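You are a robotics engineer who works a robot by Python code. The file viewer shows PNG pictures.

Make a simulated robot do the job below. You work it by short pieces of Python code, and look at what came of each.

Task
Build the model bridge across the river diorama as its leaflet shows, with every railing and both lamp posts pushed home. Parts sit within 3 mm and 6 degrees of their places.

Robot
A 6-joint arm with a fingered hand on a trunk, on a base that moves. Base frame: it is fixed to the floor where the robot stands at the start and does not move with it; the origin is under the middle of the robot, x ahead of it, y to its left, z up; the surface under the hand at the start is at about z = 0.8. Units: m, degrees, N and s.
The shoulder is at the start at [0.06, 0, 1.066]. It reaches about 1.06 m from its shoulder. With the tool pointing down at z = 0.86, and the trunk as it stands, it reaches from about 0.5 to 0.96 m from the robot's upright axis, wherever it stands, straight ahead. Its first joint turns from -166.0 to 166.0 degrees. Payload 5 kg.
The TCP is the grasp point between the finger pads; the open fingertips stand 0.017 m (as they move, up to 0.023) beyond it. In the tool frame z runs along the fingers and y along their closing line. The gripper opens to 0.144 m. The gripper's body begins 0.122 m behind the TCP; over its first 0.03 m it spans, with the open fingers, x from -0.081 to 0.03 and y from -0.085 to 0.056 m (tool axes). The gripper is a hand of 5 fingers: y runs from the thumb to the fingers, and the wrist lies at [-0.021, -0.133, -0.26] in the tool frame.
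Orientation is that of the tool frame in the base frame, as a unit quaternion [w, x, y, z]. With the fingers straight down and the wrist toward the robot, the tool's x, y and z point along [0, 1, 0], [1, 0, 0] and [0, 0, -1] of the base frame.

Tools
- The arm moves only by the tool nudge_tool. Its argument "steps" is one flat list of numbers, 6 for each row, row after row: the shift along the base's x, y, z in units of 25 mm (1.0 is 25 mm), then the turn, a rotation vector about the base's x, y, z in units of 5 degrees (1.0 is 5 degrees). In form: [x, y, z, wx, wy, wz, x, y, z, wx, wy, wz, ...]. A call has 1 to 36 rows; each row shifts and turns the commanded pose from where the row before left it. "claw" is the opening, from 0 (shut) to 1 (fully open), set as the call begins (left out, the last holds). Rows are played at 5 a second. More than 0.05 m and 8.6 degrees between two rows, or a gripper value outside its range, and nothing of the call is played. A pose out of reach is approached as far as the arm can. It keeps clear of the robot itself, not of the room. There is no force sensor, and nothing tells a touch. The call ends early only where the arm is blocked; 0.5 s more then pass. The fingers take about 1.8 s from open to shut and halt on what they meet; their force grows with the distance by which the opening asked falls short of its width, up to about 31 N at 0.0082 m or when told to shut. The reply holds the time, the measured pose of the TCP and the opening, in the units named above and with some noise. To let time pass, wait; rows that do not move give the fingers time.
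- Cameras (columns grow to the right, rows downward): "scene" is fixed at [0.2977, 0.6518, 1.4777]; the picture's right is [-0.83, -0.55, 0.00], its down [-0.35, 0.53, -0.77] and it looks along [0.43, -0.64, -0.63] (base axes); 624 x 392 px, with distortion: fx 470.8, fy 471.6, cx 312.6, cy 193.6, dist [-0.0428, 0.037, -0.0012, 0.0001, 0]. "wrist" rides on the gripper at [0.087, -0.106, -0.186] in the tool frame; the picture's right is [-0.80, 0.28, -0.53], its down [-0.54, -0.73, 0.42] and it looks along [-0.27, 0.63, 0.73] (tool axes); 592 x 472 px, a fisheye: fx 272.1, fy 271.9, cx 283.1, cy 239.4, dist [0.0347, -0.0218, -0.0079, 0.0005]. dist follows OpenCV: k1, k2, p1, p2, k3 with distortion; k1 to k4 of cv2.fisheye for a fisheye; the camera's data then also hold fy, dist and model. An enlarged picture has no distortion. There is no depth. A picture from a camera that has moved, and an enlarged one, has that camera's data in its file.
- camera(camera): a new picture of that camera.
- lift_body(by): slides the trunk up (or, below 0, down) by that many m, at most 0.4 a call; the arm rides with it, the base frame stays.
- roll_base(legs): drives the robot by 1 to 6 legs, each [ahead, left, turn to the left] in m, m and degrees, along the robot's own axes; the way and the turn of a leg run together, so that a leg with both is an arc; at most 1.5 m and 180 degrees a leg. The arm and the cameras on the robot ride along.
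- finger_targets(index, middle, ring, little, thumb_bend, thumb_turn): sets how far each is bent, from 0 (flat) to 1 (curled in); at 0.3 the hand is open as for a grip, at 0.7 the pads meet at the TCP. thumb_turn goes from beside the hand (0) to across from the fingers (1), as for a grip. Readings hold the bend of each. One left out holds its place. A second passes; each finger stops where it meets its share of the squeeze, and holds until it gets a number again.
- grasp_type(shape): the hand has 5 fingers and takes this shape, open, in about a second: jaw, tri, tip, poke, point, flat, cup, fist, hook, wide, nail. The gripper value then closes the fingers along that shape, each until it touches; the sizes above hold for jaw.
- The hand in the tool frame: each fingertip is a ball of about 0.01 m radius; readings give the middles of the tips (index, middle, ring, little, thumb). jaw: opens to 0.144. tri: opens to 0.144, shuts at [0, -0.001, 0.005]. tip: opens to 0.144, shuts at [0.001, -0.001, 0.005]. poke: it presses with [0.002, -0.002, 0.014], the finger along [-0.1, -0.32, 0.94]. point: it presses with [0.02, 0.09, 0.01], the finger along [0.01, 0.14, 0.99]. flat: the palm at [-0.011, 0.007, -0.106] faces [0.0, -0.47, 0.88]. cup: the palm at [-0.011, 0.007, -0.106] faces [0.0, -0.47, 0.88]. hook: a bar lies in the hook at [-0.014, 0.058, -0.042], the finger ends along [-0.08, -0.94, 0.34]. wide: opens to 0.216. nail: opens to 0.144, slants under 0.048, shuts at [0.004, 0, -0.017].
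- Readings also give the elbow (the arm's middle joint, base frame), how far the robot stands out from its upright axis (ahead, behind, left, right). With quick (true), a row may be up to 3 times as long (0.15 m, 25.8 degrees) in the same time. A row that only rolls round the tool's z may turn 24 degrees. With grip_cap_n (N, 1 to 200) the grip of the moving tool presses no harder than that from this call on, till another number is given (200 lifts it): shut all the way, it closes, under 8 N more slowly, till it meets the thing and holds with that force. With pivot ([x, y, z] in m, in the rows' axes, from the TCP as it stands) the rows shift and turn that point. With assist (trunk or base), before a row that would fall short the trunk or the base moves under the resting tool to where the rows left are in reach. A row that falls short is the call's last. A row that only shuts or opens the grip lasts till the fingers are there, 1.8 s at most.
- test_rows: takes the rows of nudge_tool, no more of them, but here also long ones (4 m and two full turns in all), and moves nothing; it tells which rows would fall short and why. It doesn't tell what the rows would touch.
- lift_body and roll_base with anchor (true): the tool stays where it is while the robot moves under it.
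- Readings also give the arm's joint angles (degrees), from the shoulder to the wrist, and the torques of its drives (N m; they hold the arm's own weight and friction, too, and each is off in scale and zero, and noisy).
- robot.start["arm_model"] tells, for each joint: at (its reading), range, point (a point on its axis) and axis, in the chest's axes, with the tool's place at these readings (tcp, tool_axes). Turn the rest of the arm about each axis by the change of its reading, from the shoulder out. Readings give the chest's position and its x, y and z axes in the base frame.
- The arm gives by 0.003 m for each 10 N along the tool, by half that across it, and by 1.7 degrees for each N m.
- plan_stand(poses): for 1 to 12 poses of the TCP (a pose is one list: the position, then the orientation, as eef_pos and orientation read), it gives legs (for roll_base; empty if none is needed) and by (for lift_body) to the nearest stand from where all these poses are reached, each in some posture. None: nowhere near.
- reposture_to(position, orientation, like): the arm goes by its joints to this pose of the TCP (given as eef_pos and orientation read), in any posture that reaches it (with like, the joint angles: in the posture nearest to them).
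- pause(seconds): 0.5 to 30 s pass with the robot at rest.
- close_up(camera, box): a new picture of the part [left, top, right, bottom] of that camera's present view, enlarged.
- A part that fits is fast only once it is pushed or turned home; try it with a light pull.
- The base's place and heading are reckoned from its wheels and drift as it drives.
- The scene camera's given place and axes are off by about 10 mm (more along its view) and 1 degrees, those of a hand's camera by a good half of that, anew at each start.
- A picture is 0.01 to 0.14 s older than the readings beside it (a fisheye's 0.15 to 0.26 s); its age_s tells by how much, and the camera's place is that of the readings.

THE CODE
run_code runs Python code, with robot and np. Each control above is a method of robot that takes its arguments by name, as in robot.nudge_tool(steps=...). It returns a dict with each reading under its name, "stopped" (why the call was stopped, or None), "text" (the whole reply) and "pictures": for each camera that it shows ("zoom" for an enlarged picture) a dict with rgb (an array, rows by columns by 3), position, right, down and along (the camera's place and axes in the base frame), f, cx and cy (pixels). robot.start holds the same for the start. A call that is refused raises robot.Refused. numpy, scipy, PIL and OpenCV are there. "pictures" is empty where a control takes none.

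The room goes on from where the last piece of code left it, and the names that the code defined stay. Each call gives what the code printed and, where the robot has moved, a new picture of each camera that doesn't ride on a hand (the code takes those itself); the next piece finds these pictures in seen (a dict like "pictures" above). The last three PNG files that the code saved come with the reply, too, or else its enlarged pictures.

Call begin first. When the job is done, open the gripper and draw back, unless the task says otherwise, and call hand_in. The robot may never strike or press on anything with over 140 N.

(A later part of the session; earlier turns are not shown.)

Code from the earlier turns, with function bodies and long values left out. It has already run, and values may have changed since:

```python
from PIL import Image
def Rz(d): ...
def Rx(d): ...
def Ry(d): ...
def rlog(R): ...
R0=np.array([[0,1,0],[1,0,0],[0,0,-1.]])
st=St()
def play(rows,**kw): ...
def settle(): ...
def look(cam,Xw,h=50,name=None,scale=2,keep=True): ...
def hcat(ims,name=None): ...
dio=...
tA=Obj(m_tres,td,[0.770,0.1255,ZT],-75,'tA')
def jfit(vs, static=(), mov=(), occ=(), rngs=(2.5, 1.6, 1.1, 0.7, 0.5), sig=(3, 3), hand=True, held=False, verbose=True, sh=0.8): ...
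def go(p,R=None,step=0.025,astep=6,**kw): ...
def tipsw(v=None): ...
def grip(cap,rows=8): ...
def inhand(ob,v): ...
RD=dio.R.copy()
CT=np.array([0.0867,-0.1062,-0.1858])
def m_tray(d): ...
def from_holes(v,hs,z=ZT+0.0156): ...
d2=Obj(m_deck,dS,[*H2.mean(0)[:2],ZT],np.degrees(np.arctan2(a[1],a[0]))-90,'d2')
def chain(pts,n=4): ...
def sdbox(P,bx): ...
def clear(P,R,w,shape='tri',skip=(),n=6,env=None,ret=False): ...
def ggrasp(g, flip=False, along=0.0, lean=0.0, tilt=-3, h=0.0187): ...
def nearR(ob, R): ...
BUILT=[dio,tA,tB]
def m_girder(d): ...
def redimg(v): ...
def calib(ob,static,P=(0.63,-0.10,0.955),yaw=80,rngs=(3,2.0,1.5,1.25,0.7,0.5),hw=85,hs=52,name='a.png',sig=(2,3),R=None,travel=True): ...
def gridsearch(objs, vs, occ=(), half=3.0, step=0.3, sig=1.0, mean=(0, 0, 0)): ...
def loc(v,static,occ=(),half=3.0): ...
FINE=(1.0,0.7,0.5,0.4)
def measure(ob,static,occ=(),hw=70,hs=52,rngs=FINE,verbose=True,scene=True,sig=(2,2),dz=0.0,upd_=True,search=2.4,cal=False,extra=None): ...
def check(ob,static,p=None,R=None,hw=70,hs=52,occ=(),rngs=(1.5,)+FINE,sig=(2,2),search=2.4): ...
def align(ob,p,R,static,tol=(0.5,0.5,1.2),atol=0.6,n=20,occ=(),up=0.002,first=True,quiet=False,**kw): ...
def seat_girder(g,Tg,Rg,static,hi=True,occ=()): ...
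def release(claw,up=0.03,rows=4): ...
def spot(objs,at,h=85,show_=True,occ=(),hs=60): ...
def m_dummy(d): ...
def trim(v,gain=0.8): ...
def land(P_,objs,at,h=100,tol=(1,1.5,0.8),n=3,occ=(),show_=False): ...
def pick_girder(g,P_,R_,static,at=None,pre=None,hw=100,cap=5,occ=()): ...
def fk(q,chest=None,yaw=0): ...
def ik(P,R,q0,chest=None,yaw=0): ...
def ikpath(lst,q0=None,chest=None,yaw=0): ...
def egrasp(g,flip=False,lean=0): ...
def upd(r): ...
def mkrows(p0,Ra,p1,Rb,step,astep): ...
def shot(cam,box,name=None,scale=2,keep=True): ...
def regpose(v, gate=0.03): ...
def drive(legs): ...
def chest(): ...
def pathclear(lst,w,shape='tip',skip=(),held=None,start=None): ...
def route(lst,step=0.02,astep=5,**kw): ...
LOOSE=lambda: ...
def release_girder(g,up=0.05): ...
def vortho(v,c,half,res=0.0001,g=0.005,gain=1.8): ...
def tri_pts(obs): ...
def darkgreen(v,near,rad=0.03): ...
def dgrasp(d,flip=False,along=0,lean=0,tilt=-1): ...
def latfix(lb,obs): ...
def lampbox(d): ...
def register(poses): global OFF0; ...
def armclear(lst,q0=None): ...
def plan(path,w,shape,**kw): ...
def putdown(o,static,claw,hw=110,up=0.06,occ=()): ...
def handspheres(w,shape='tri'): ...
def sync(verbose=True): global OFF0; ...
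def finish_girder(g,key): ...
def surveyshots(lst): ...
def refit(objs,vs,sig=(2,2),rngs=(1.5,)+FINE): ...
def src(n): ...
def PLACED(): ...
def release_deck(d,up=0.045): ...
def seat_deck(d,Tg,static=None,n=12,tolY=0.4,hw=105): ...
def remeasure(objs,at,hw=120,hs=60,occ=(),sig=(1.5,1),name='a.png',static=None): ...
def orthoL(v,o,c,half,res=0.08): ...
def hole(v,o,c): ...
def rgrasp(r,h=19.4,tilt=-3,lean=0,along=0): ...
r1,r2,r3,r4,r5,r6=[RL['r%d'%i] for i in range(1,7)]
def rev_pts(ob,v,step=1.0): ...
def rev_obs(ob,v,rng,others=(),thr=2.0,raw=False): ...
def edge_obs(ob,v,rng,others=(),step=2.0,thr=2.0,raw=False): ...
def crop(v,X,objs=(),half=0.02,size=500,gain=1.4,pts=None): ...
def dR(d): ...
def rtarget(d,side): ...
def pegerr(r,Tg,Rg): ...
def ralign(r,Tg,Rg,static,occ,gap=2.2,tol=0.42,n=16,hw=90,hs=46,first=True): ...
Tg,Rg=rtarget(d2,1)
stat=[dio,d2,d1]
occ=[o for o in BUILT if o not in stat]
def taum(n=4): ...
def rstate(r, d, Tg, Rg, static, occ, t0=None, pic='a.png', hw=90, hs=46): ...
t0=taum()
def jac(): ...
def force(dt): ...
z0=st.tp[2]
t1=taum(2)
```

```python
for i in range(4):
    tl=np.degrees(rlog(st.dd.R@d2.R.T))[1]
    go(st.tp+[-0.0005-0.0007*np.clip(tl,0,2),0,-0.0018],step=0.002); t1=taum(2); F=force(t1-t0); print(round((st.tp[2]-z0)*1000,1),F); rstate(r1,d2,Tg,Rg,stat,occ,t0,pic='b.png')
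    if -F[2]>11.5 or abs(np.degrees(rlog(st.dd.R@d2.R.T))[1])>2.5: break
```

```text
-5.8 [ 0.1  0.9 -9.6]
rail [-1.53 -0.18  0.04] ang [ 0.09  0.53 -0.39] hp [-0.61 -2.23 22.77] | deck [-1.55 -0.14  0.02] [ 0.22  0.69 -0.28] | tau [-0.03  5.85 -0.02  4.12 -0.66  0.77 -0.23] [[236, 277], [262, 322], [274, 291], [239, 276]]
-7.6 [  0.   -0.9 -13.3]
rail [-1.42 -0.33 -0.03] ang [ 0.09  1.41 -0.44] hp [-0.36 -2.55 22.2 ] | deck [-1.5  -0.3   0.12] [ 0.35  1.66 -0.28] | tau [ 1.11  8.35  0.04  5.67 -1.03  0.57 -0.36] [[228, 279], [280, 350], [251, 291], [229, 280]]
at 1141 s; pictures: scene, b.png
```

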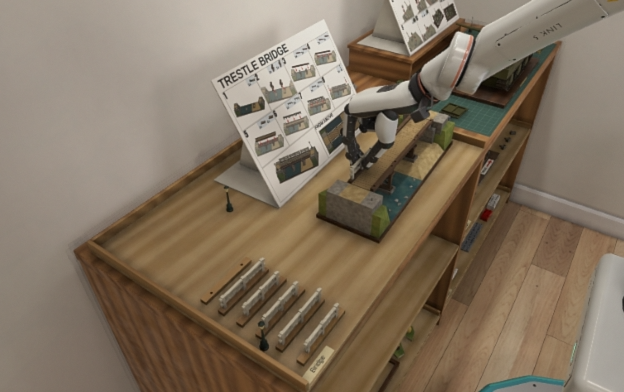

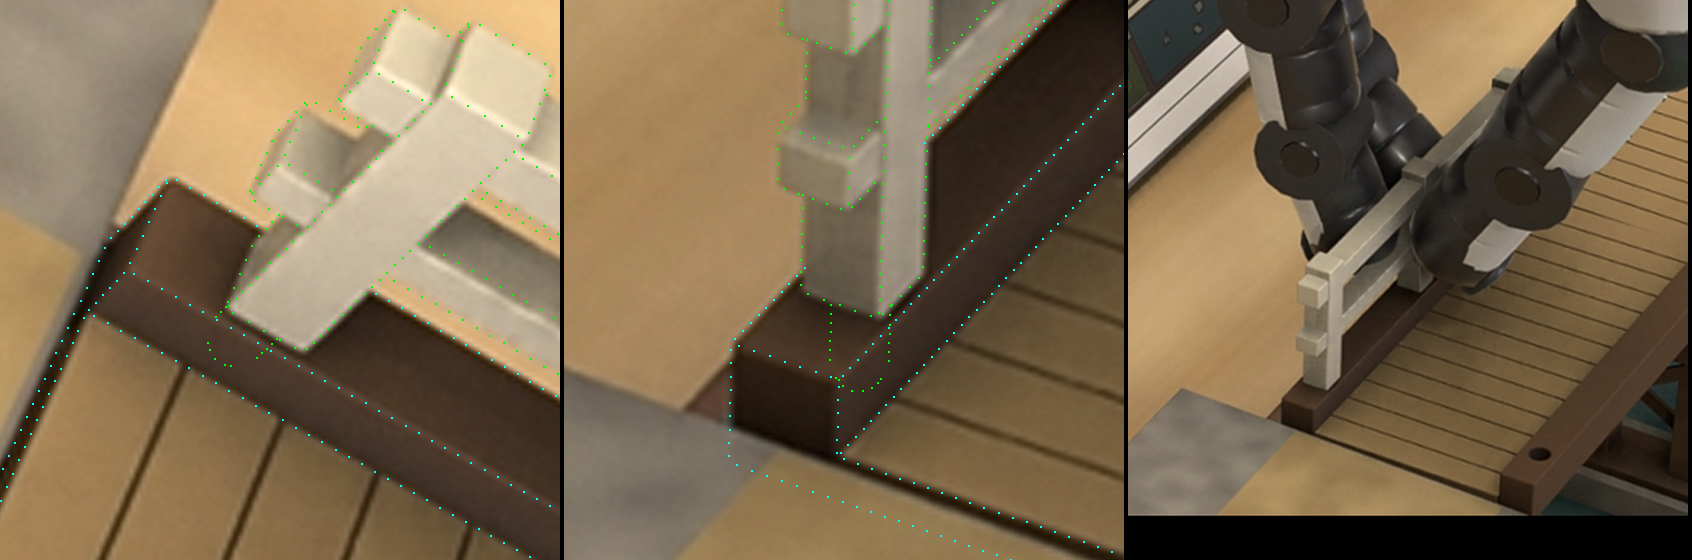

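```python
go(st.tp+[0.0015,0,0.0055],step=0.002); t1=taum(2); print(force(t1-t0)); rstate(r1,d2,Tg,Rg,stat,occ,t0,pic=None)
go(st.tp+[0.0008,0,0.003],step=0.002); t1=taum(2); print(force(t1-t0)); rstate(r1,d2,Tg,Rg,stat,occ,t0,pic='b.png')
```

```text
[-0.8 -0.4 -3.9]
rail [-1.5  -0.33  0.11] ang [ 0.05  1.49 -0.43] hp [-0.44 -2.62 22.7 ] | deck [-1.53 -0.32  0.16] [ 0.36  1.57 -0.22] | tau [ 0.56  2.62  0.02  2.03 -0.31  0.32 -0.17] [[225, 277], [277, 339], [252, 292], [232, 281]]
[-0.6  0.3 -0. ]
rail [-1.39 -0.12  0.55] ang [-0.13  1.74 -0.33] hp [-0.78 -2.79 23.35] | deck [-1.55 -0.13  0.07] [ 0.12  0.19 -0.32] | tau [ 0.1   0.13  0.06  0.24  0.09  0.22 -0.05] [[227, 278], [280, 344], [282, 291], [252, 279]]
at 1146 s; pictures: scene, b.png
```

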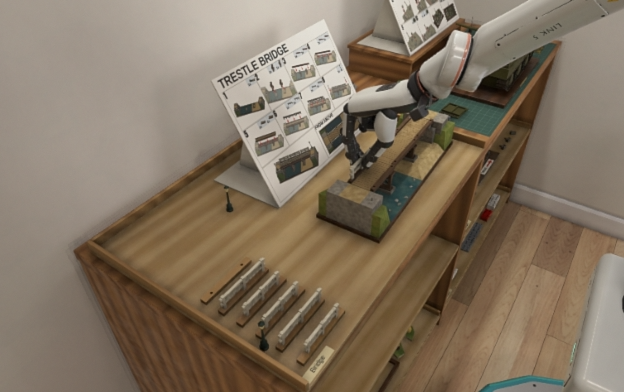

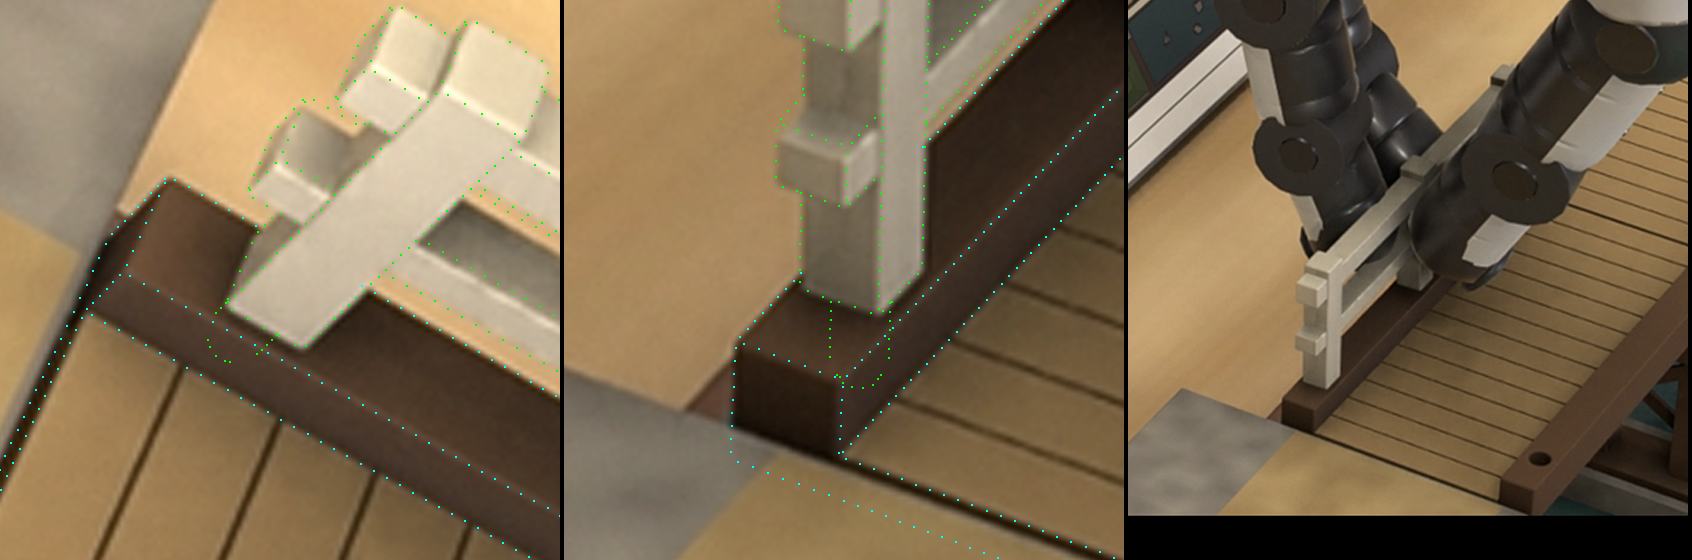

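```python
go(st.tp+[0.001,0,0.002],Ry(-1.2)@st.tR,step=0.002); t1=taum(2); print(force(t1-t0)); rstate(r1,d2,Tg,Rg,stat,occ,t0,pic='b.png')
```

```text
[-1.   0.7  0.5]
rail [-0.46 -0.94  1.96] ang [-1.04  0.52 -0.69] hp [-0.94 -2.86 23.17] | deck [-0.93 -0.38 -0.1 ] [ 0.19  0.12 -0.71] | tau [ 0.06 -0.06  0.01  0.06  0.11  0.46 -0.04] [[218, 270], [298, 351], [269, 297], [242, 278]]
at 1148 s; pictures: scene, b.png
```

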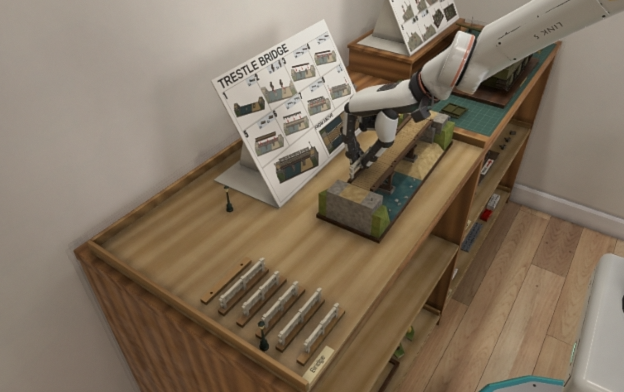

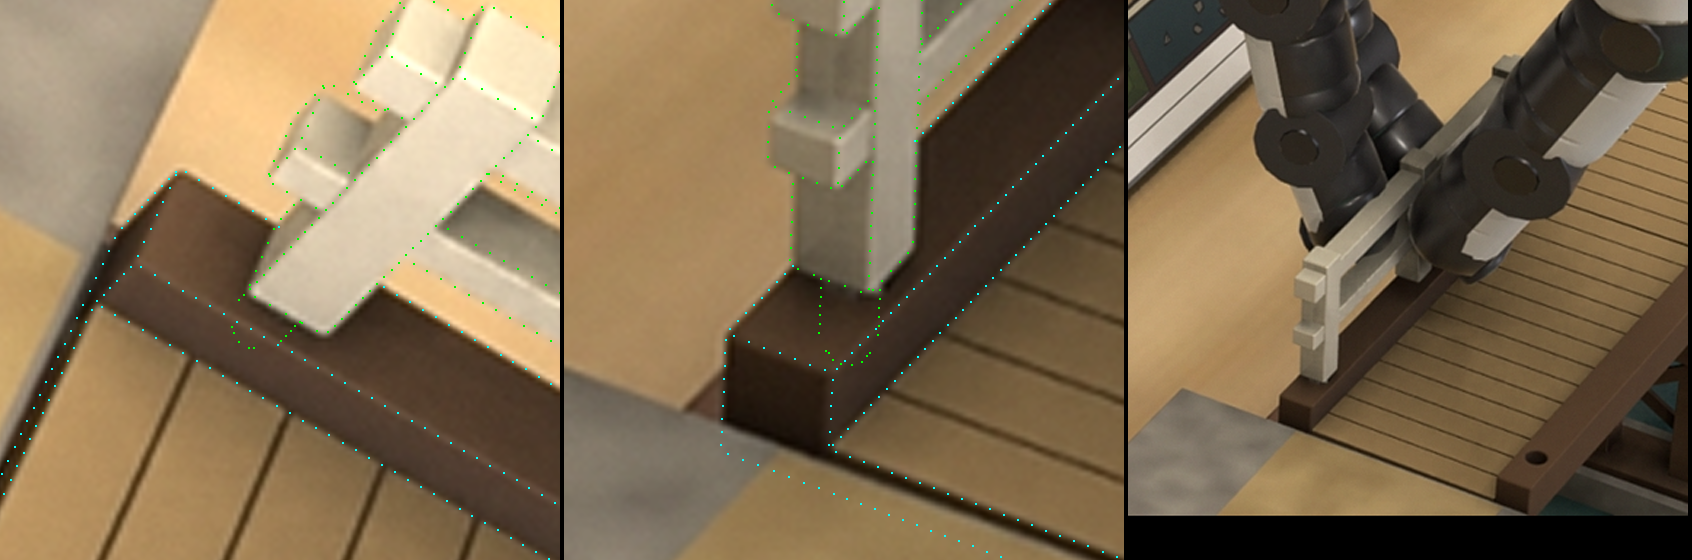

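```python
play([[0]*6]*2,claw=0,grip_cap_n=10)
go(st.tp+[0,0.0003,-0.002],Rz(0.5)@Rx(0.4)@st.tR,step=0.002); t1=taum(1); print(force(t1-t0)); rstate(r1,d2,Tg,Rg,stat,occ,t0,pic=None)
go(st.tp+[-0.0003,0,-0.0025],step=0.002); t1=taum(1); print(force(t1-t0)); rstate(r1,d2,Tg,Rg,stat,occ,t0,pic=None)
go(st.tp+[0,0,0.002],step=0.002); t1=taum(1); print(force(t1-t0)); rstate(r1,d2,Tg,Rg,stat,occ,t0,pic=None)
play([[0]*6]*5,claw=0.10); settle(); print(st.w,st.tips[[0,1,4]].tolist()); upd(robot.pause(seconds=2))
def relook(r,d,Tg,Rg,static,occ,pic='a.png',hw=90,hs=46,store=True):
    dd=d.copy(); c=Tg+[0,0,0.01]; vs=[look('wrist',c,hw,keep=False),look('scene',c,hs,keep=False)]; v=vs[0]
    stt=[o for o in static if o is not d]; loc(v,static,[r]+list(occ)); r.p=Tg.copy(); r.R=Rg.copy()
    t=gridsearch([r,dd],vs,stt+list(occ),1.6,0.2,sig=1.0)/1000; r.p=r.p+t; dd.p=dd.p+t
    f=jfit(vs,stt,[r,dd],occ,(1.5,)+FINE,sig=(1,1.5),verbose=False); st.vs=vs; st.dd=dd; Rd=dR(dd); side=np.sign(((r.p-dd.p)@Rd)[0])
    print('rail on deck',np.round((r.p-dd.p)@Rd*1000-[side*25.35,0,15.64],2),'ang',np.round(np.degrees(rlog(r.R@Rd.T)),2),'| deck in dio',np.round((dd.p-dio.p)@RD*1000,2),np.round(np.degrees(rlog(Rd@RD.T)),2),list(f['q'].values())[-4:])
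    if store: d.p[:2]=dd.p[:2]; d.R=Rz(dd.ypr()[0])
    if pic:
        H=[r.w([0,s*r.d['S']/2,0]) for s in (1,-1)]
        hcat([crop(vs[0],H[0],[r,dd],0.018,560),crop(vs[1],H[0],[r,dd],0.018,560),crop(vs[1],Tg,[],0.06,560)],pic)
relook(r1,d2,Tg,Rg,stat,occ); print(np.round((tipsw(st.vs[0])[[0,1,4]]-r1.p)@r1.R*1000,1))
```

```text
[-1.3  1.  -0.1]
rail [-0.14 -0.25  0.35] ang [-0.02 -0.9   0.55] hp [-0.81 -3.09 23.53] | deck [-0.2  -0.44 -0.1 ] [0.23 0.28 0.54] | tau [-0.02  0.42 -0.01  0.51  0.06  0.59 -0.08] [[259, 281], [292, 348], [260, 289], [246, 275]]
[ 0.3  1.6 -3.8]
rail [0.03 0.11 0.17] ang [ 0.08 -0.28  0.85] hp [-0.9  -3.11 23.35] | deck [-0.25 -0.28  0.1 ] [0.21 0.76 0.59] | tau [-0.47  2.52  0.01  1.53 -0.17  0.82 -0.06] [[248, 294], [313, 384], [262, 292], [251, 278]]
[-0.   0.8 -2.6]
rail [-0.11 -0.1   0.25] ang [ 0.06 -0.47  0.79] hp [-0.76 -3.16 23.38] | deck [-0.23 -0.45 -0.02] [0.24 0.62 0.58] | tau [ 0.04  1.81 -0.04  1.09 -0.08  0.56 -0.08] [[247, 282], [306, 365], [268, 290], [236, 276]]
0.0146 [[0.0129, 0.0173, 0.0062], [-0.0131, 0.0171, 0.0047], [0.0002, -0.019, 0.0042]]
rail on deck [-0.08  0.21  0.34] ang [-0.1  -0.02  0.17] | deck in dio [  0.01 113.18  69.93] [0.16 0.15 0.72] [[286, 350], [422, 492], [262, 282], [229, 275]]
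[[ 18.3  12.8  19.8]
 [ 16.9 -13.2  20.9]
 [-18.4   1.5  16.7]]
at 1157 s; pictures: scene, a.png
```

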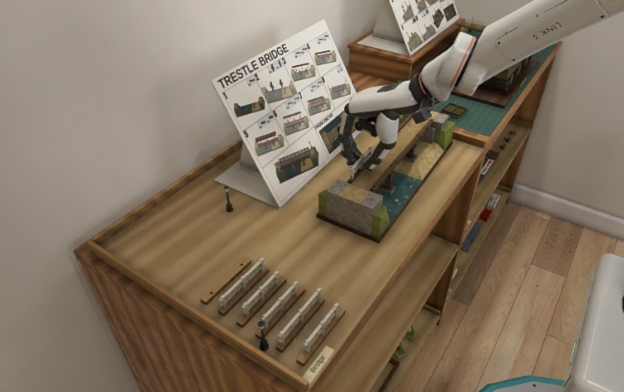

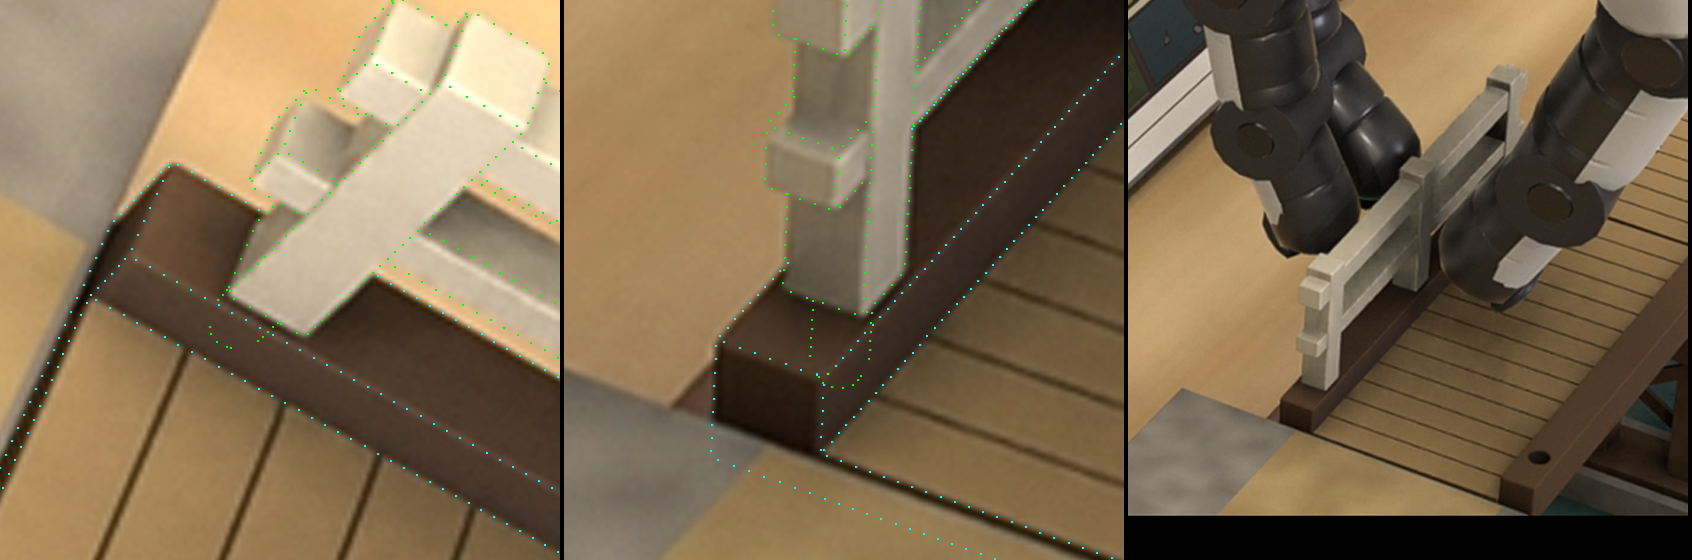

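```python
Tg,Rg=rtarget(d2,1); inhand(r1,st.vs[0]); grip(25); t0b=t0.copy(); rstate(r1,d2,Tg,Rg,stat,occ,t0,pic=None)
go(st.tp+[0,0,0.0025],step=0.002); t1=taum(2); print('pull',force(t1-t0)); rstate(r1,d2,Tg,Rg,stat,occ,t0,pic=None)
go(st.tp+[0,0,-0.005],step=0.002); t1=taum(1); print(force(t1-t0)); rstate(r1,d2,Tg,Rg,stat,occ,t0,pic=None)
for i in range(8):
    tl=np.degrees(rlog(st.dd.R@d2.R.T))[1]; ex=((r1.p-Tg)@Rg)[0]
    go(st.tp+[-np.clip(ex+0.0004,-0.0006,0.0006),0,-0.002],Ry(-np.clip(tl-0.4,0,1.2)*0.8)@st.tR,step=0.002); t1=taum(1); F=force(t1-t0); print(i,F); rstate(r1,d2,Tg,Rg,stat,occ,t0,pic='b.png')
    if -F[2]>20.5 or abs(np.degrees(rlog(st.dd.R@d2.R.T))[1])>2.6 or abs(((r1.p-Tg)@Rg)[0])>0.002: break
```

```text
width 0.0012 tips [[0.0132, 0.0088, 0.0065], [-0.0125, 0.0099, 0.0048], [0.0, -0.0097, 0.0039]]
rail [ 0.32 -0.22  0.8 ] ang [-0.46  0.86  0.36] hp [-1.24 -2.46 22.7 ] | deck [-0.06 -0.14 -0.1 ] [0.2  0.08 0.04] | tau [ 0.08 -0.15 -0.09  0.08  0.14  0.62 -0.01] [[219, 280], [288, 356], [267, 292], [240, 277]]
pull [-0.9  0.8  0.4]
rail [-0.15 -0.2   3.78] ang [-0.58  0.83  0.18] hp [-1.23 -2.49 22.64] | deck [-0.16 -0.2  -0.06] [0.2  0.08 0.13] | tau [ 0.09 -0.01  0.02  0.14  0.14  0.56 -0.02] [[223, 281], [308, 365], [268, 296], [248, 279]]
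[-0.9  0.7 -2.7]
rail [ 0.48 -0.69  0.03] ang [ 0.04  1.63 -0.24] hp [-1.78 -2.72 22.1 ] | deck [-0.27  0.34  0.52] [ 0.86  2.18 -0.15] | tau [ 0.19  2.03  0.04  1.55 -0.17  0.6  -0.12] [[211, 272], [278, 338], [256, 295], [223, 283]]
0 [ 0.9  2.4 -7.3]
rail [ 0.2  -0.37  0.04] ang [ 0.06  0.93 -0.13] hp [-2.   -2.67 21.97] | deck [-0.26 -0.4   0.15] [ 0.2   1.32 -0.49] | tau [-0.43  4.68 -0.07  3.03 -0.34  1.1  -0.09] [[227, 285], [312, 376], [273, 290], [229, 276]]
1 [  1.9   2.9 -11.2]
rail [ 0.19 -0.34 -0.04] ang [ 0.09  1.12 -0.09] hp [-1.76 -2.86 21.73] | deck [-0.67  0.47  0.81] [ 0.28  1.81 -0.45] | tau [-0.66  6.9   0.09  4.58 -0.58  1.12 -0.17] [[228, 281], [321, 379], [252, 291], [223, 276]]
2 [  3.6   2.  -16. ]
rail [ 0.09 -0.51 -0.06] ang [ 0.11  0.95 -0.23] hp [-1.55 -3.16 21.15] | deck [-0.63  0.38  0.68] [ 0.53  2.13 -0.4 ] | tau [ 0.19  9.6   0.04  6.15 -1.03  0.67 -0.29] [[236, 290], [302, 374], [254, 288], [235, 272]]
3 [  6.2   3.6 -19.9]
rail [ 0.64 -0.32 -0.2 ] ang [ 0.08  2.15 -0.14] hp [-1.06 -3.02 21.06] | deck [-0.13  0.19  0.05] [-0.45  1.98 -0.98] | tau [-0.92 11.57  0.08  7.36 -1.03  0.67 -0.32] [[231, 294], [308, 369], [161, 286], [138, 271]]
4 [  7.9   2.7 -22.5]
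rail [ 0.84 -0.34 -0.29] ang [ 0.06  3.11 -0.21] hp [-0.86 -3.2  20.64] | deck [-0.1   0.32  0.03] [ 0.33  1.72 -0.61] | tau [-0.16 12.83  0.05  8.06 -1.25  0.28 -0.38] [[233, 298], [331, 403], [166, 287], [141, 273]]
at 1170 s; pictures: scene, b.png
```

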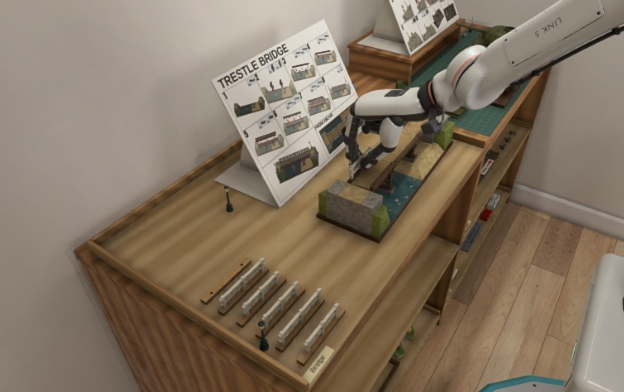

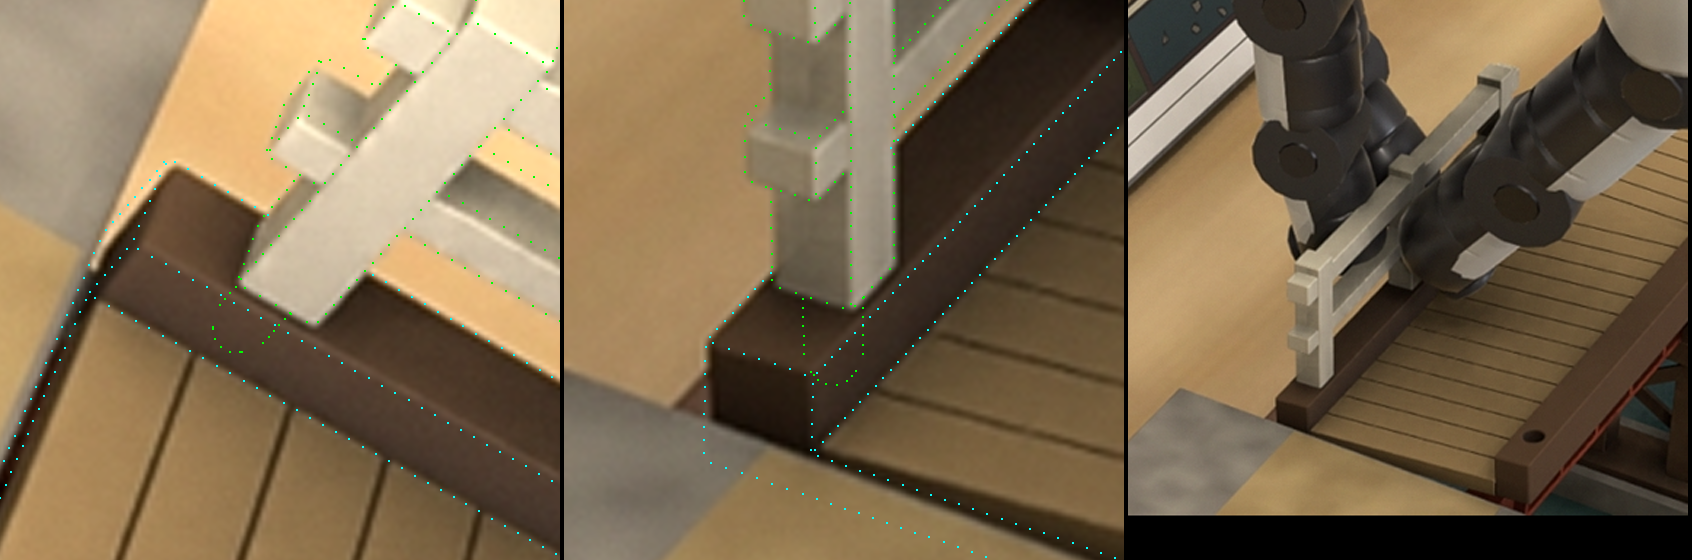

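```python
for i in range(3):
    go(st.tp+[0,0,-0.0+0.0035],step=0.002); t1=taum(1); print(force(t1-t0)); rstate(r1,d2,Tg,Rg,stat,occ,t0,pic='b.png')
```

```text
[  6.8   2.9 -17.2]
rail [ 0.36 -0.41 -0.2 ] ang [ 0.03  2.41 -0.16] hp [-0.85 -3.14 20.79] | deck [-0.86  0.43  1.35] [ 0.34  4.02 -0.46] | tau [-0.07  9.87 -0.03  6.07 -0.9   0.85 -0.3 ] [[234, 295], [317, 390], [245, 278], [242, 279]]
[  4.5   3.9 -10.1]
rail [-0.25 -0.14  0.09] ang [ 0.08  1.34 -0.16] hp [-1.03 -2.73 21.8 ] | deck [-0.52 -0.18  0.26] [ 0.22  1.42 -0.44] | tau [-0.53  5.96 -0.06  3.81 -0.39  1.61 -0.16] [[238, 290], [299, 380], [278, 290], [225, 273]]
[ 2.3  3.6 -4. ]
rail [-0.75  0.18  0.12] ang [ 0.08  0.44 -0.01] hp [-0.96 -2.58 22.11] | deck [-0.86  0.18  0.03] [ 0.14  0.29 -0.37] | tau [-0.25  2.62  0.    1.74 -0.11  1.91 -0.06] [[231, 285], [321, 374], [269, 292], [229, 270]]
at 1174 s; pictures: scene, b.png
```

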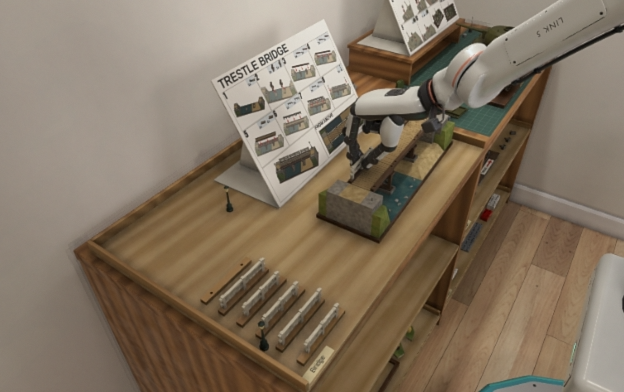

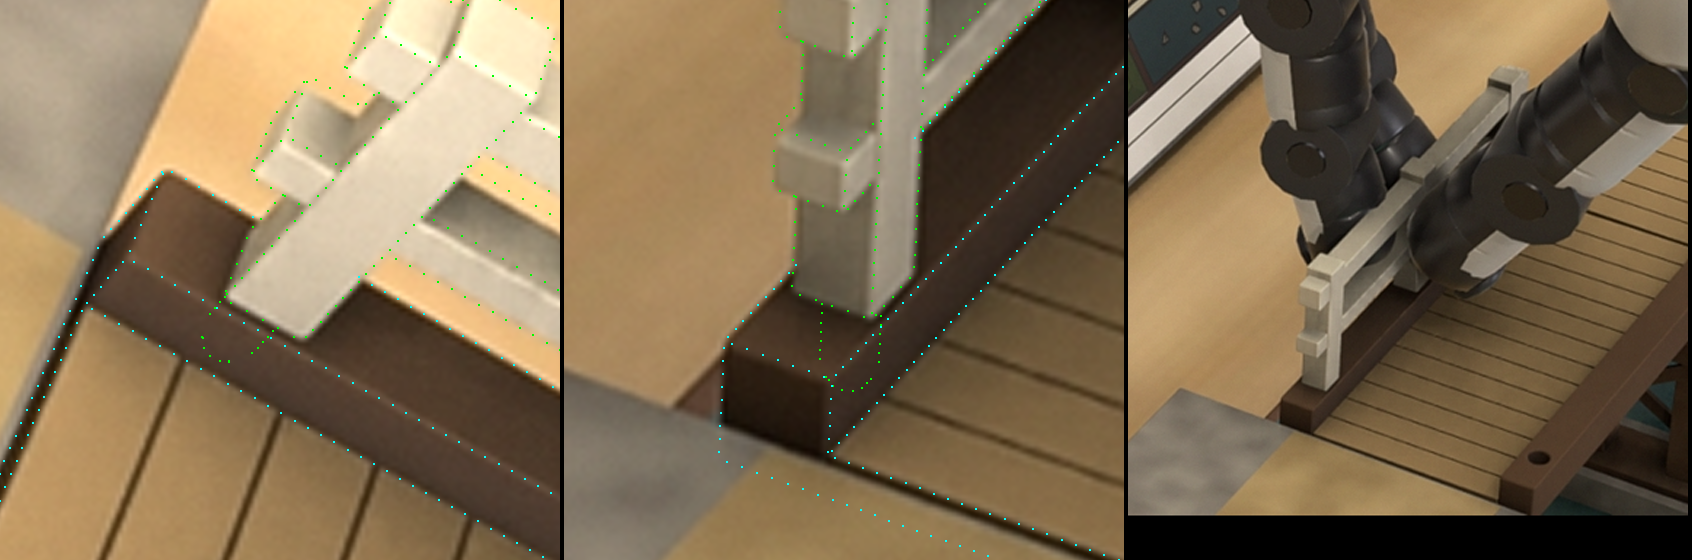

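```python
go(st.tp+[0.0008,-0.0002,0.0048],step=0.002); t1=taum(2); t0=t1.copy(); rstate(r1,d2,Tg,Rg,stat,occ,t0,pic='b.png')
```

```text
rail [-0.94 -0.89  4.07] ang [0.19 0.59 0.55] hp [-0.86 -2.78 22.03] | deck [-0.93  0.23  1.05] [ 0.36 -1.59  0.43] | tau [-0.04 -0.18  0.    0.03  0.03  0.   -0.02] [[226, 293], [317, 382], [255, 293], [243, 273]]
at 1176 s; pictures: scene, b.png
```

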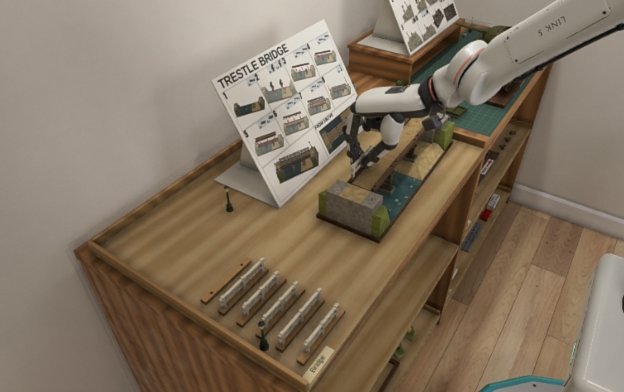

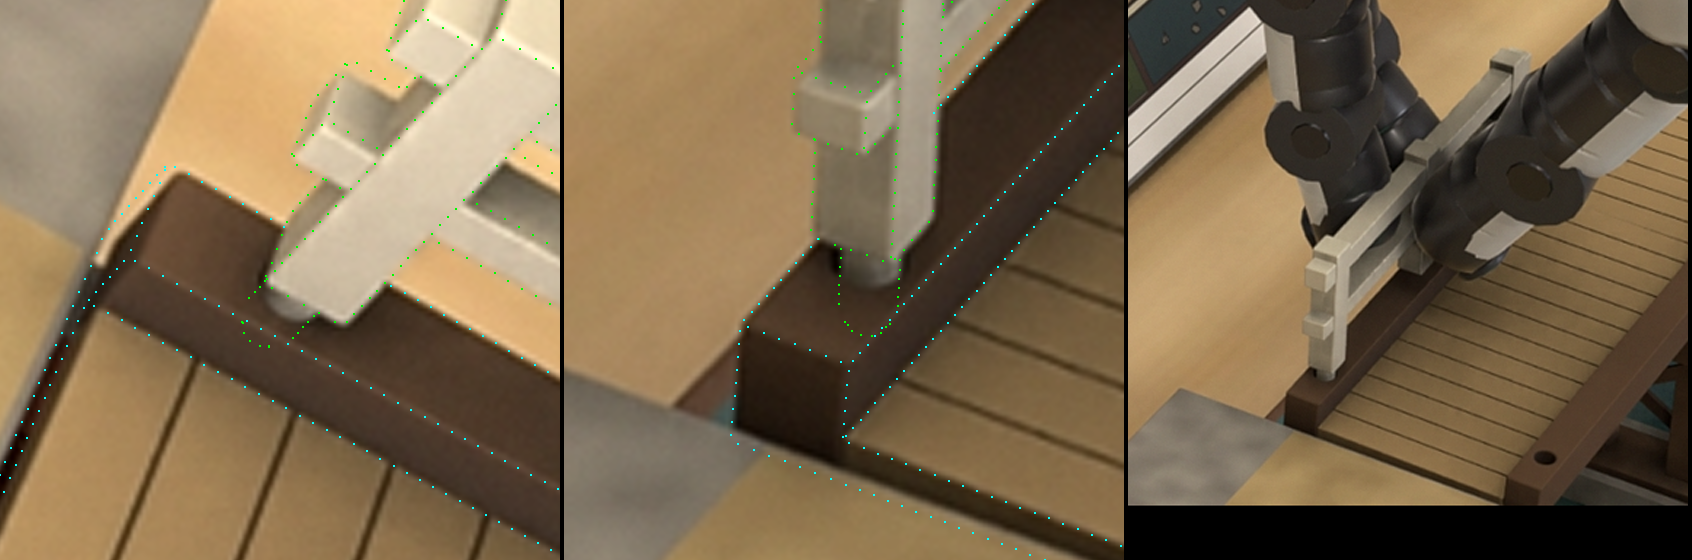

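```python
play([[0]*6]*2,claw=0,grip_cap_n=10)
go(st.tp+[0.0006,0.0008,-0.004],Rz(-0.6)@st.tR,step=0.002); t1=taum(1); print(force(t1-t0)); rstate(r1,d2,Tg,Rg,stat,occ,t0,pic=None)
go(st.tp+[0,0,-0.002],step=0.002); t1=taum(1); print(force(t1-t0)); rstate(r1,d2,Tg,Rg,stat,occ,t0,pic=None)
play([[0]*6]*5,claw=0.10); settle(); relook(r1,d2,Tg,Rg,stat,occ); print(np.round((tipsw(st.vs[0])[[0,1,4]]-r1.p)@r1.R*1000,1))
```

```text
[-1.  -0.3 -1.6]
rail [ 0.08 -0.51  0.17] ang [ 0.05 -0.86 -0.28] hp [-1.35 -2.84 22.24] | deck [-0.38  0.32  0.57] [ 0.2   0.51 -0.19] | tau [ 0.39  1.12  0.11  1.23 -0.24 -0.23 -0.06] [[235, 283], [325, 387], [263, 287], [225, 270]]
[-0.3 -0.1 -3.1]
rail [ 0.18 -0.46  0.14] ang [ 0.06 -0.15 -0.15] hp [-1.17 -2.71 21.89] | deck [-0.42  0.35  0.62] [ 0.21  0.63 -0.13] | tau [ 0.13  1.89  0.01  1.64 -0.22 -0.34 -0.1 ] [[228, 283], [306, 382], [251, 287], [229, 271]]
rail on deck [0.06 0.34 0.42] ang [-0.01 -0.07  0.04] | deck in dio [ -0.08 112.65  69.88] [0.08 0.28 0.45] [[289, 364], [422, 523], [257, 274], [236, 273]]
[[ 16.4  12.1  17.8]
 [ 15.6 -11.6  16.9]
 [-18.4   1.9  11.8]]
at 1182 s; pictures: scene, a.png
```

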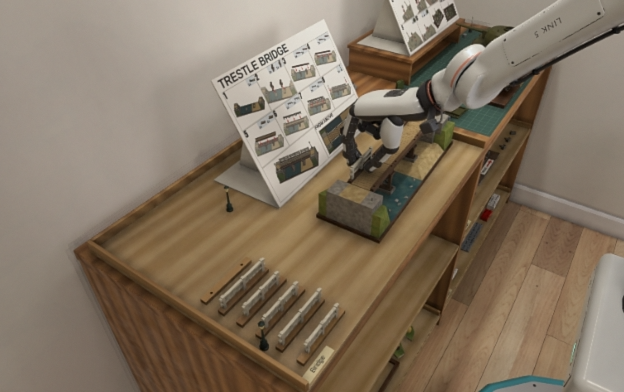

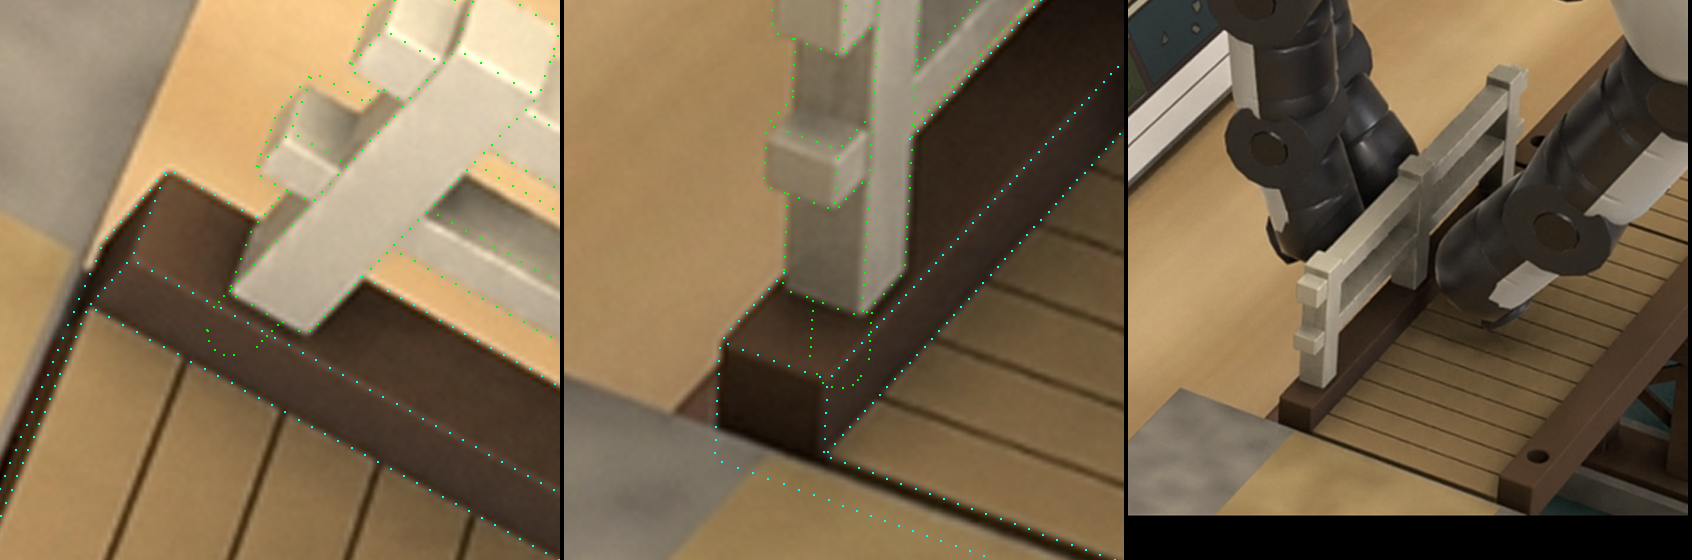

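```python
go(st.tp+[0.0005,0,0.025],step=0.004); go(st.tp+[0,0,0.05],step=0.015); settle(); BUILT.append(r1); sync()
for yaw,th,P_ in ((0,70,(0.66,-0.2,0.985)),(20,65,(0.63,-0.14,0.985)),(35,65,(0.62,-0.1,0.98)),(35,55,(0.62,-0.1,0.97)),(50,65,(0.62,-0.05,0.99)),(0,60,(0.66,-0.2,0.97))):
    R_=Rz(yaw)@Ry(-th)@R0; print(yaw,th,'cam',np.round(np.array(P_)+R_@CT,3)); plan([(P_,R_)],0.014,'tri')
```

```text
sync: cmd - my target [-0.2 -1.   0.3]
0 70 cam [ 0.449 -0.113  0.949]
hand [(38.0, 'nailT', 'r1')]
arm [((351, 'leaflet'), 61.4, [40, 24, 126, 108, 84, -172])]
would fall short: row 2, 3 (row 2: joint 6 at its end (1 is at the shoulder); short by 0.021 m and 10.0 degrees; another posture of the arm reaches the last pose; with assist the robot looks for a place from which the rows are in reach)
fingertips at the last pose, as now bent (base frame): [[0.672, -0.187, 0.999], [0.672, -0.211, 0.999], [0.584, -0.233, 1.002], [0.574, -0.249, 1.005], [0.658, -0.198, 0.967]]
20 65 cam [ 0.4   -0.131  0.967]
hand [(38.4, 'nailT', 'r1')]
arm [((356, 'leaflet'), 43.3, [41, 24, 125, 86, 93, -172])]
would fall short: row 3 (row 3: joint 6 at its end (1 is at the shoulder); short by 0.022 m and 20.0 degrees; another posture of the arm reaches the last pose; with assist the robot looks for a place from which the rows are in reach)
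fingertips at the last pose, as now bent (base frame): [[0.638, -0.123, 0.998], [0.647, -0.145, 0.998], [0.572, -0.197, 1.009], [0.568, -0.215, 1.012], [0.627, -0.14, 0.967]]
35 65 cam [ 0.396 -0.151  0.962]
hand [(38.9, 'nailT', 'r1')]
arm [((332, 'leaflet'), 41.2, [40, 29, 118, 71, 102, -172])]
would fall short: row 3, 4 (row 3: joint 6 at its end (1 is at the shoulder); short by 0.003 m and 3.0 degrees; another posture of the arm reaches the last pose; with assist the robot looks for a place from which the rows are in reach)
fingertips at the last pose, as now bent (base frame): [[0.624, -0.082, 0.993], [0.638, -0.101, 0.993], [0.579, -0.17, 1.004], [0.58, -0.189, 1.007], [0.617, -0.101, 0.962]]
35 55 cam [ 0.396 -0.151  0.99 ]
hand [(33.9, 'nailT', 'r1')]
arm [((337, 'leaflet'), 20.9, [40, 27, 120, 71, 95, -172])]
would fall short: row 3 (row 3: joint 6 at its end (1 is at the shoulder); short by 0.008 m and 9.0 degrees; another posture of the arm reaches the last pose; with assist the robot looks for a place from which the rows are in reach)
fingertips at the last pose, as now bent (base frame): [[0.626, -0.08, 0.981], [0.639, -0.1, 0.981], [0.583, -0.167, 1.007], [0.585, -0.185, 1.012], [0.615, -0.103, 0.953]]
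50 65 cam [ 0.416 -0.158  0.972]
hand [(44.4, 'nailT', 'r1')]
arm [((298, 'leaflet'), 36.8, [36, 33, 111, 60, 110, -172])]
would fall short: row 4 (row 4: joint 6 at its end (1 is at the shoulder); short by 0.01 m and 18.0 degrees; another posture of the arm reaches the last pose; with assist the robot looks for a place from which the rows are in reach)
fingertips at the last pose, as now bent (base frame): [[0.62, -0.031, 1.003], [0.638, -0.047, 1.003], [0.599, -0.129, 1.014], [0.605, -0.146, 1.017], [0.618, -0.052, 0.972]]
0 60 cam [ 0.446 -0.113  0.971]
hand [(32.4, 'nailT', 'r1')]
arm [((350, 'leaflet'), 41.9, [38, 22, 127, 110, 77, -172])]
would fall short: row 2, 3 (row 2: joint 6 at its end (1 is at the shoulder); short by 0.009 m and 4.0 degrees; another posture of the arm reaches the last pose; with assist the robot looks for a place from which the rows are in reach)
fingertips at the last pose, as now bent (base frame): [[0.674, -0.187, 0.982], [0.674, -0.211, 0.982], [0.588, -0.233, 1.0], [0.579, -0.249, 1.005], [0.655, -0.198, 0.953]]
at 1185 s; pictures: scene
```

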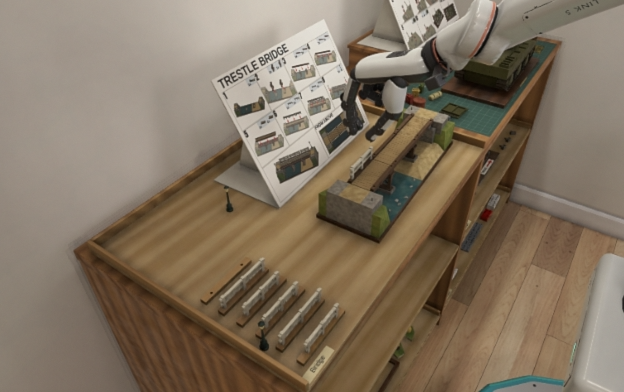

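```python
for yaw,th,P_ in ((0,55,(0.535,-0.16,0.90)),(0,65,(0.54,-0.16,0.92)),(0,75,(0.60,-0.12,0.975)),(-15,70,(0.62,-0.08,0.975)),(15,60,(0.53,-0.2,0.90)),(0,70,(0.6,0.07,0.92))):
    R_=Rz(yaw)@Rx(-th)@R0; print(yaw,th,'cam',np.round(np.array(P_)+R_@CT,3)); plan([((0.58,-0.1,1.0),Rz(yaw/2)@Rx(-th/2)@R0),((P_[0],P_[1],1.0),R_),(P_,R_)],0.014,'tri')
```

```text
0 55 cam [0.429 0.042 0.936]
hand [(52.2, 'nailI', 'r1'), (80.7, 'nailI', 'r1'), (21.2, 'index', 'd2')]
arm [((372, 'leaflet'), 0.0, [0, -4, 125, -60, 32, 22]), ((398, 'leaflet'), 0.0, [-6, -3, 136, -106, 53, 44]), ((353, 'leaflet'), 0.0, [-6, 11, 139, -123, 57, 66])]
every row is in reach
0 65 cam [0.434 0.045 0.92 ]
hand [(51.7, 'nailI', 'r1'), (78.2, 'nailI', 'r1'), (26.2, 'index', 'd2')]
arm [((368, 'leaflet'), 0.0, [-3, -3, 125, -71, 37, 29]), ((385, 'leaflet'), 0.0, [-10, 3, 136, -117, 66, 45]), ((344, 'leaflet'), 0.0, [-10, 15, 137, -126, 70, 59])]
every row is in reach
0 75 cam [0.494 0.082 0.939]
hand [(51.1, 'nailI', 'r1'), (61.1, 'index', 'r1'), (38.9, 'index', 'r1')]
arm [((368, 'leaflet'), 0.0, [-6, -2, 126, -80, 41, 34]), ((317, 'leaflet'), 0.0, [-17, 18, 125, -122, 80, 39]), ((305, 'leaflet'), 0.0, [-17, 21, 125, -124, 81, 42])]
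every row is in reach
-15 70 cam [0.57  0.145 0.957]
hand [(51.1, 'nailI', 'r1'), (54.5, 'index', 'r1'), (30.6, 'index', 'r1')]
arm [((367, 'leaflet'), 0.0, [-6, 1, 122, -77, 48, 35]), ((273, 'leaflet'), 0.0, [-20, 28, 105, -108, 92, 26]), ((260, 'leaflet'), 0.0, [-20, 30, 106, -108, 91, 30])]
every row is in reach
15 60 cam [ 0.375 -0.03   0.918]
hand [(52.2, 'nailI', 'r1'), (79.3, 'nailI', 'r1'), (30.4, 'middle', 'd1')]
arm [((369, 'leaflet'), 0.0, [1, -5, 127, -58, 26, 17]), ((410, 'leaflet'), 0.0, [6, -10, 146, -136, 37, 62]), ((380, 'leaflet'), 5.1, [5, 9, 147, -154, 53, 78])]
would fall short: row 5 (row 5: joint 3 at its end (1 is at the shoulder); short by 0.081 m and 0.0 degrees; the last pose is in reach with the trunk moved by -0.1 m; with assist the robot looks for a place from which the rows are in reach)
fingertips at the last pose, as now bent (base frame): [[0.547, -0.194, 0.887], [0.55, -0.205, 0.908], [0.508, -0.153, 0.969], [0.506, -0.152, 0.988], [0.514, -0.207, 0.898]]
0 70 cam [0.494 0.274 0.902]
hand [(51.3, 'nailI', 'r1'), (66.7, 'nailI', 'r1'), (39.3, 'nailI', 'dio')]
arm [((368, 'leaflet'), 0.0, [-4, -2, 126, -75, 39, 32]), ((369, 'leaflet'), 0.0, [-37, 26, 109, -108, 93, 28]), ((345, 'leaflet'), 0.0, [-37, 34, 109, -109, 91, 37])]
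every row is in reach
at 1185 s; pictures: scene
```

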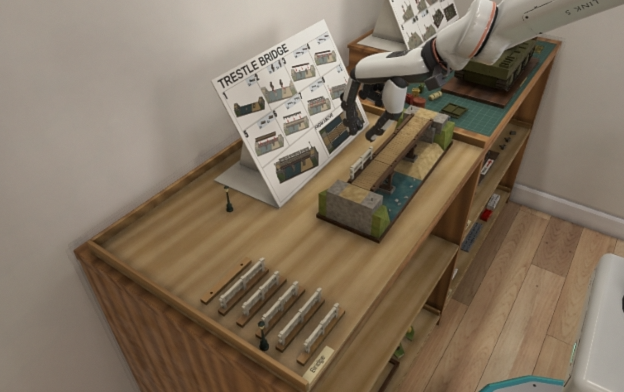

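```python
R_=Rx(-65)@R0; LOW=[((0.58,-0.1,1.0),Rx(-32)@R0),((0.53,-0.15,1.0),R_),((0.53,-0.15,0.912),R_)]
if plan(LOW,0.014,'tri'):
    route(LOW,step=0.02,astep=4); settle()
    va=look('wrist',dio.w([0,100,75]),75,keep=False); loc(va,[dio,tA,d2],[o for o in BUILT if o not in (dio,tA,d2)]); jfit([va],[dio,tA,d2],occ=[o for o in BUILT if o not in (dio,tA,d2)],rngs=FINE)
    vb=look('wrist',r1.p,49,keep=False); vb['o0'],vb['R0']=vb['o'],vb['R']; print(vb['o'])
    Image.fromarray(va['rgb']).resize((1184,int(1184*va['rgb'].shape[0]/va['rgb'].shape[1])),Image.BICUBIC).save('a.png'); Image.fromarray(vb['rgb']).resize((1400,int(1400*vb['rgb'].shape[0]/vb['rgb'].shape[1])),Image.BICUBIC).save('b.png')
```

```text
hand [(51.7, 'nailI', 'r1'), (79.9, 'nailI', 'r1'), (28.1, 'index', 'd2')]
arm [((368, 'leaflet'), 0.0, [-2, -3, 125, -70, 36, 28]), ((393, 'leaflet'), 0.0, [-12, 2, 138, -116, 67, 44]), ((349, 'leaflet'), 0.0, [-12, 16, 139, -126, 71, 60])]
every row is in reach
hand [0.12 1.05 0.19] sd [0.2  0.17 0.09] {'dio:w': [131, 242], 'tA:w': [187, 248], 'd2:w': [218, 298]}
[0.4118 0.0647 0.9138]
at 1192 s; pictures: scene, a.png, b.png
```

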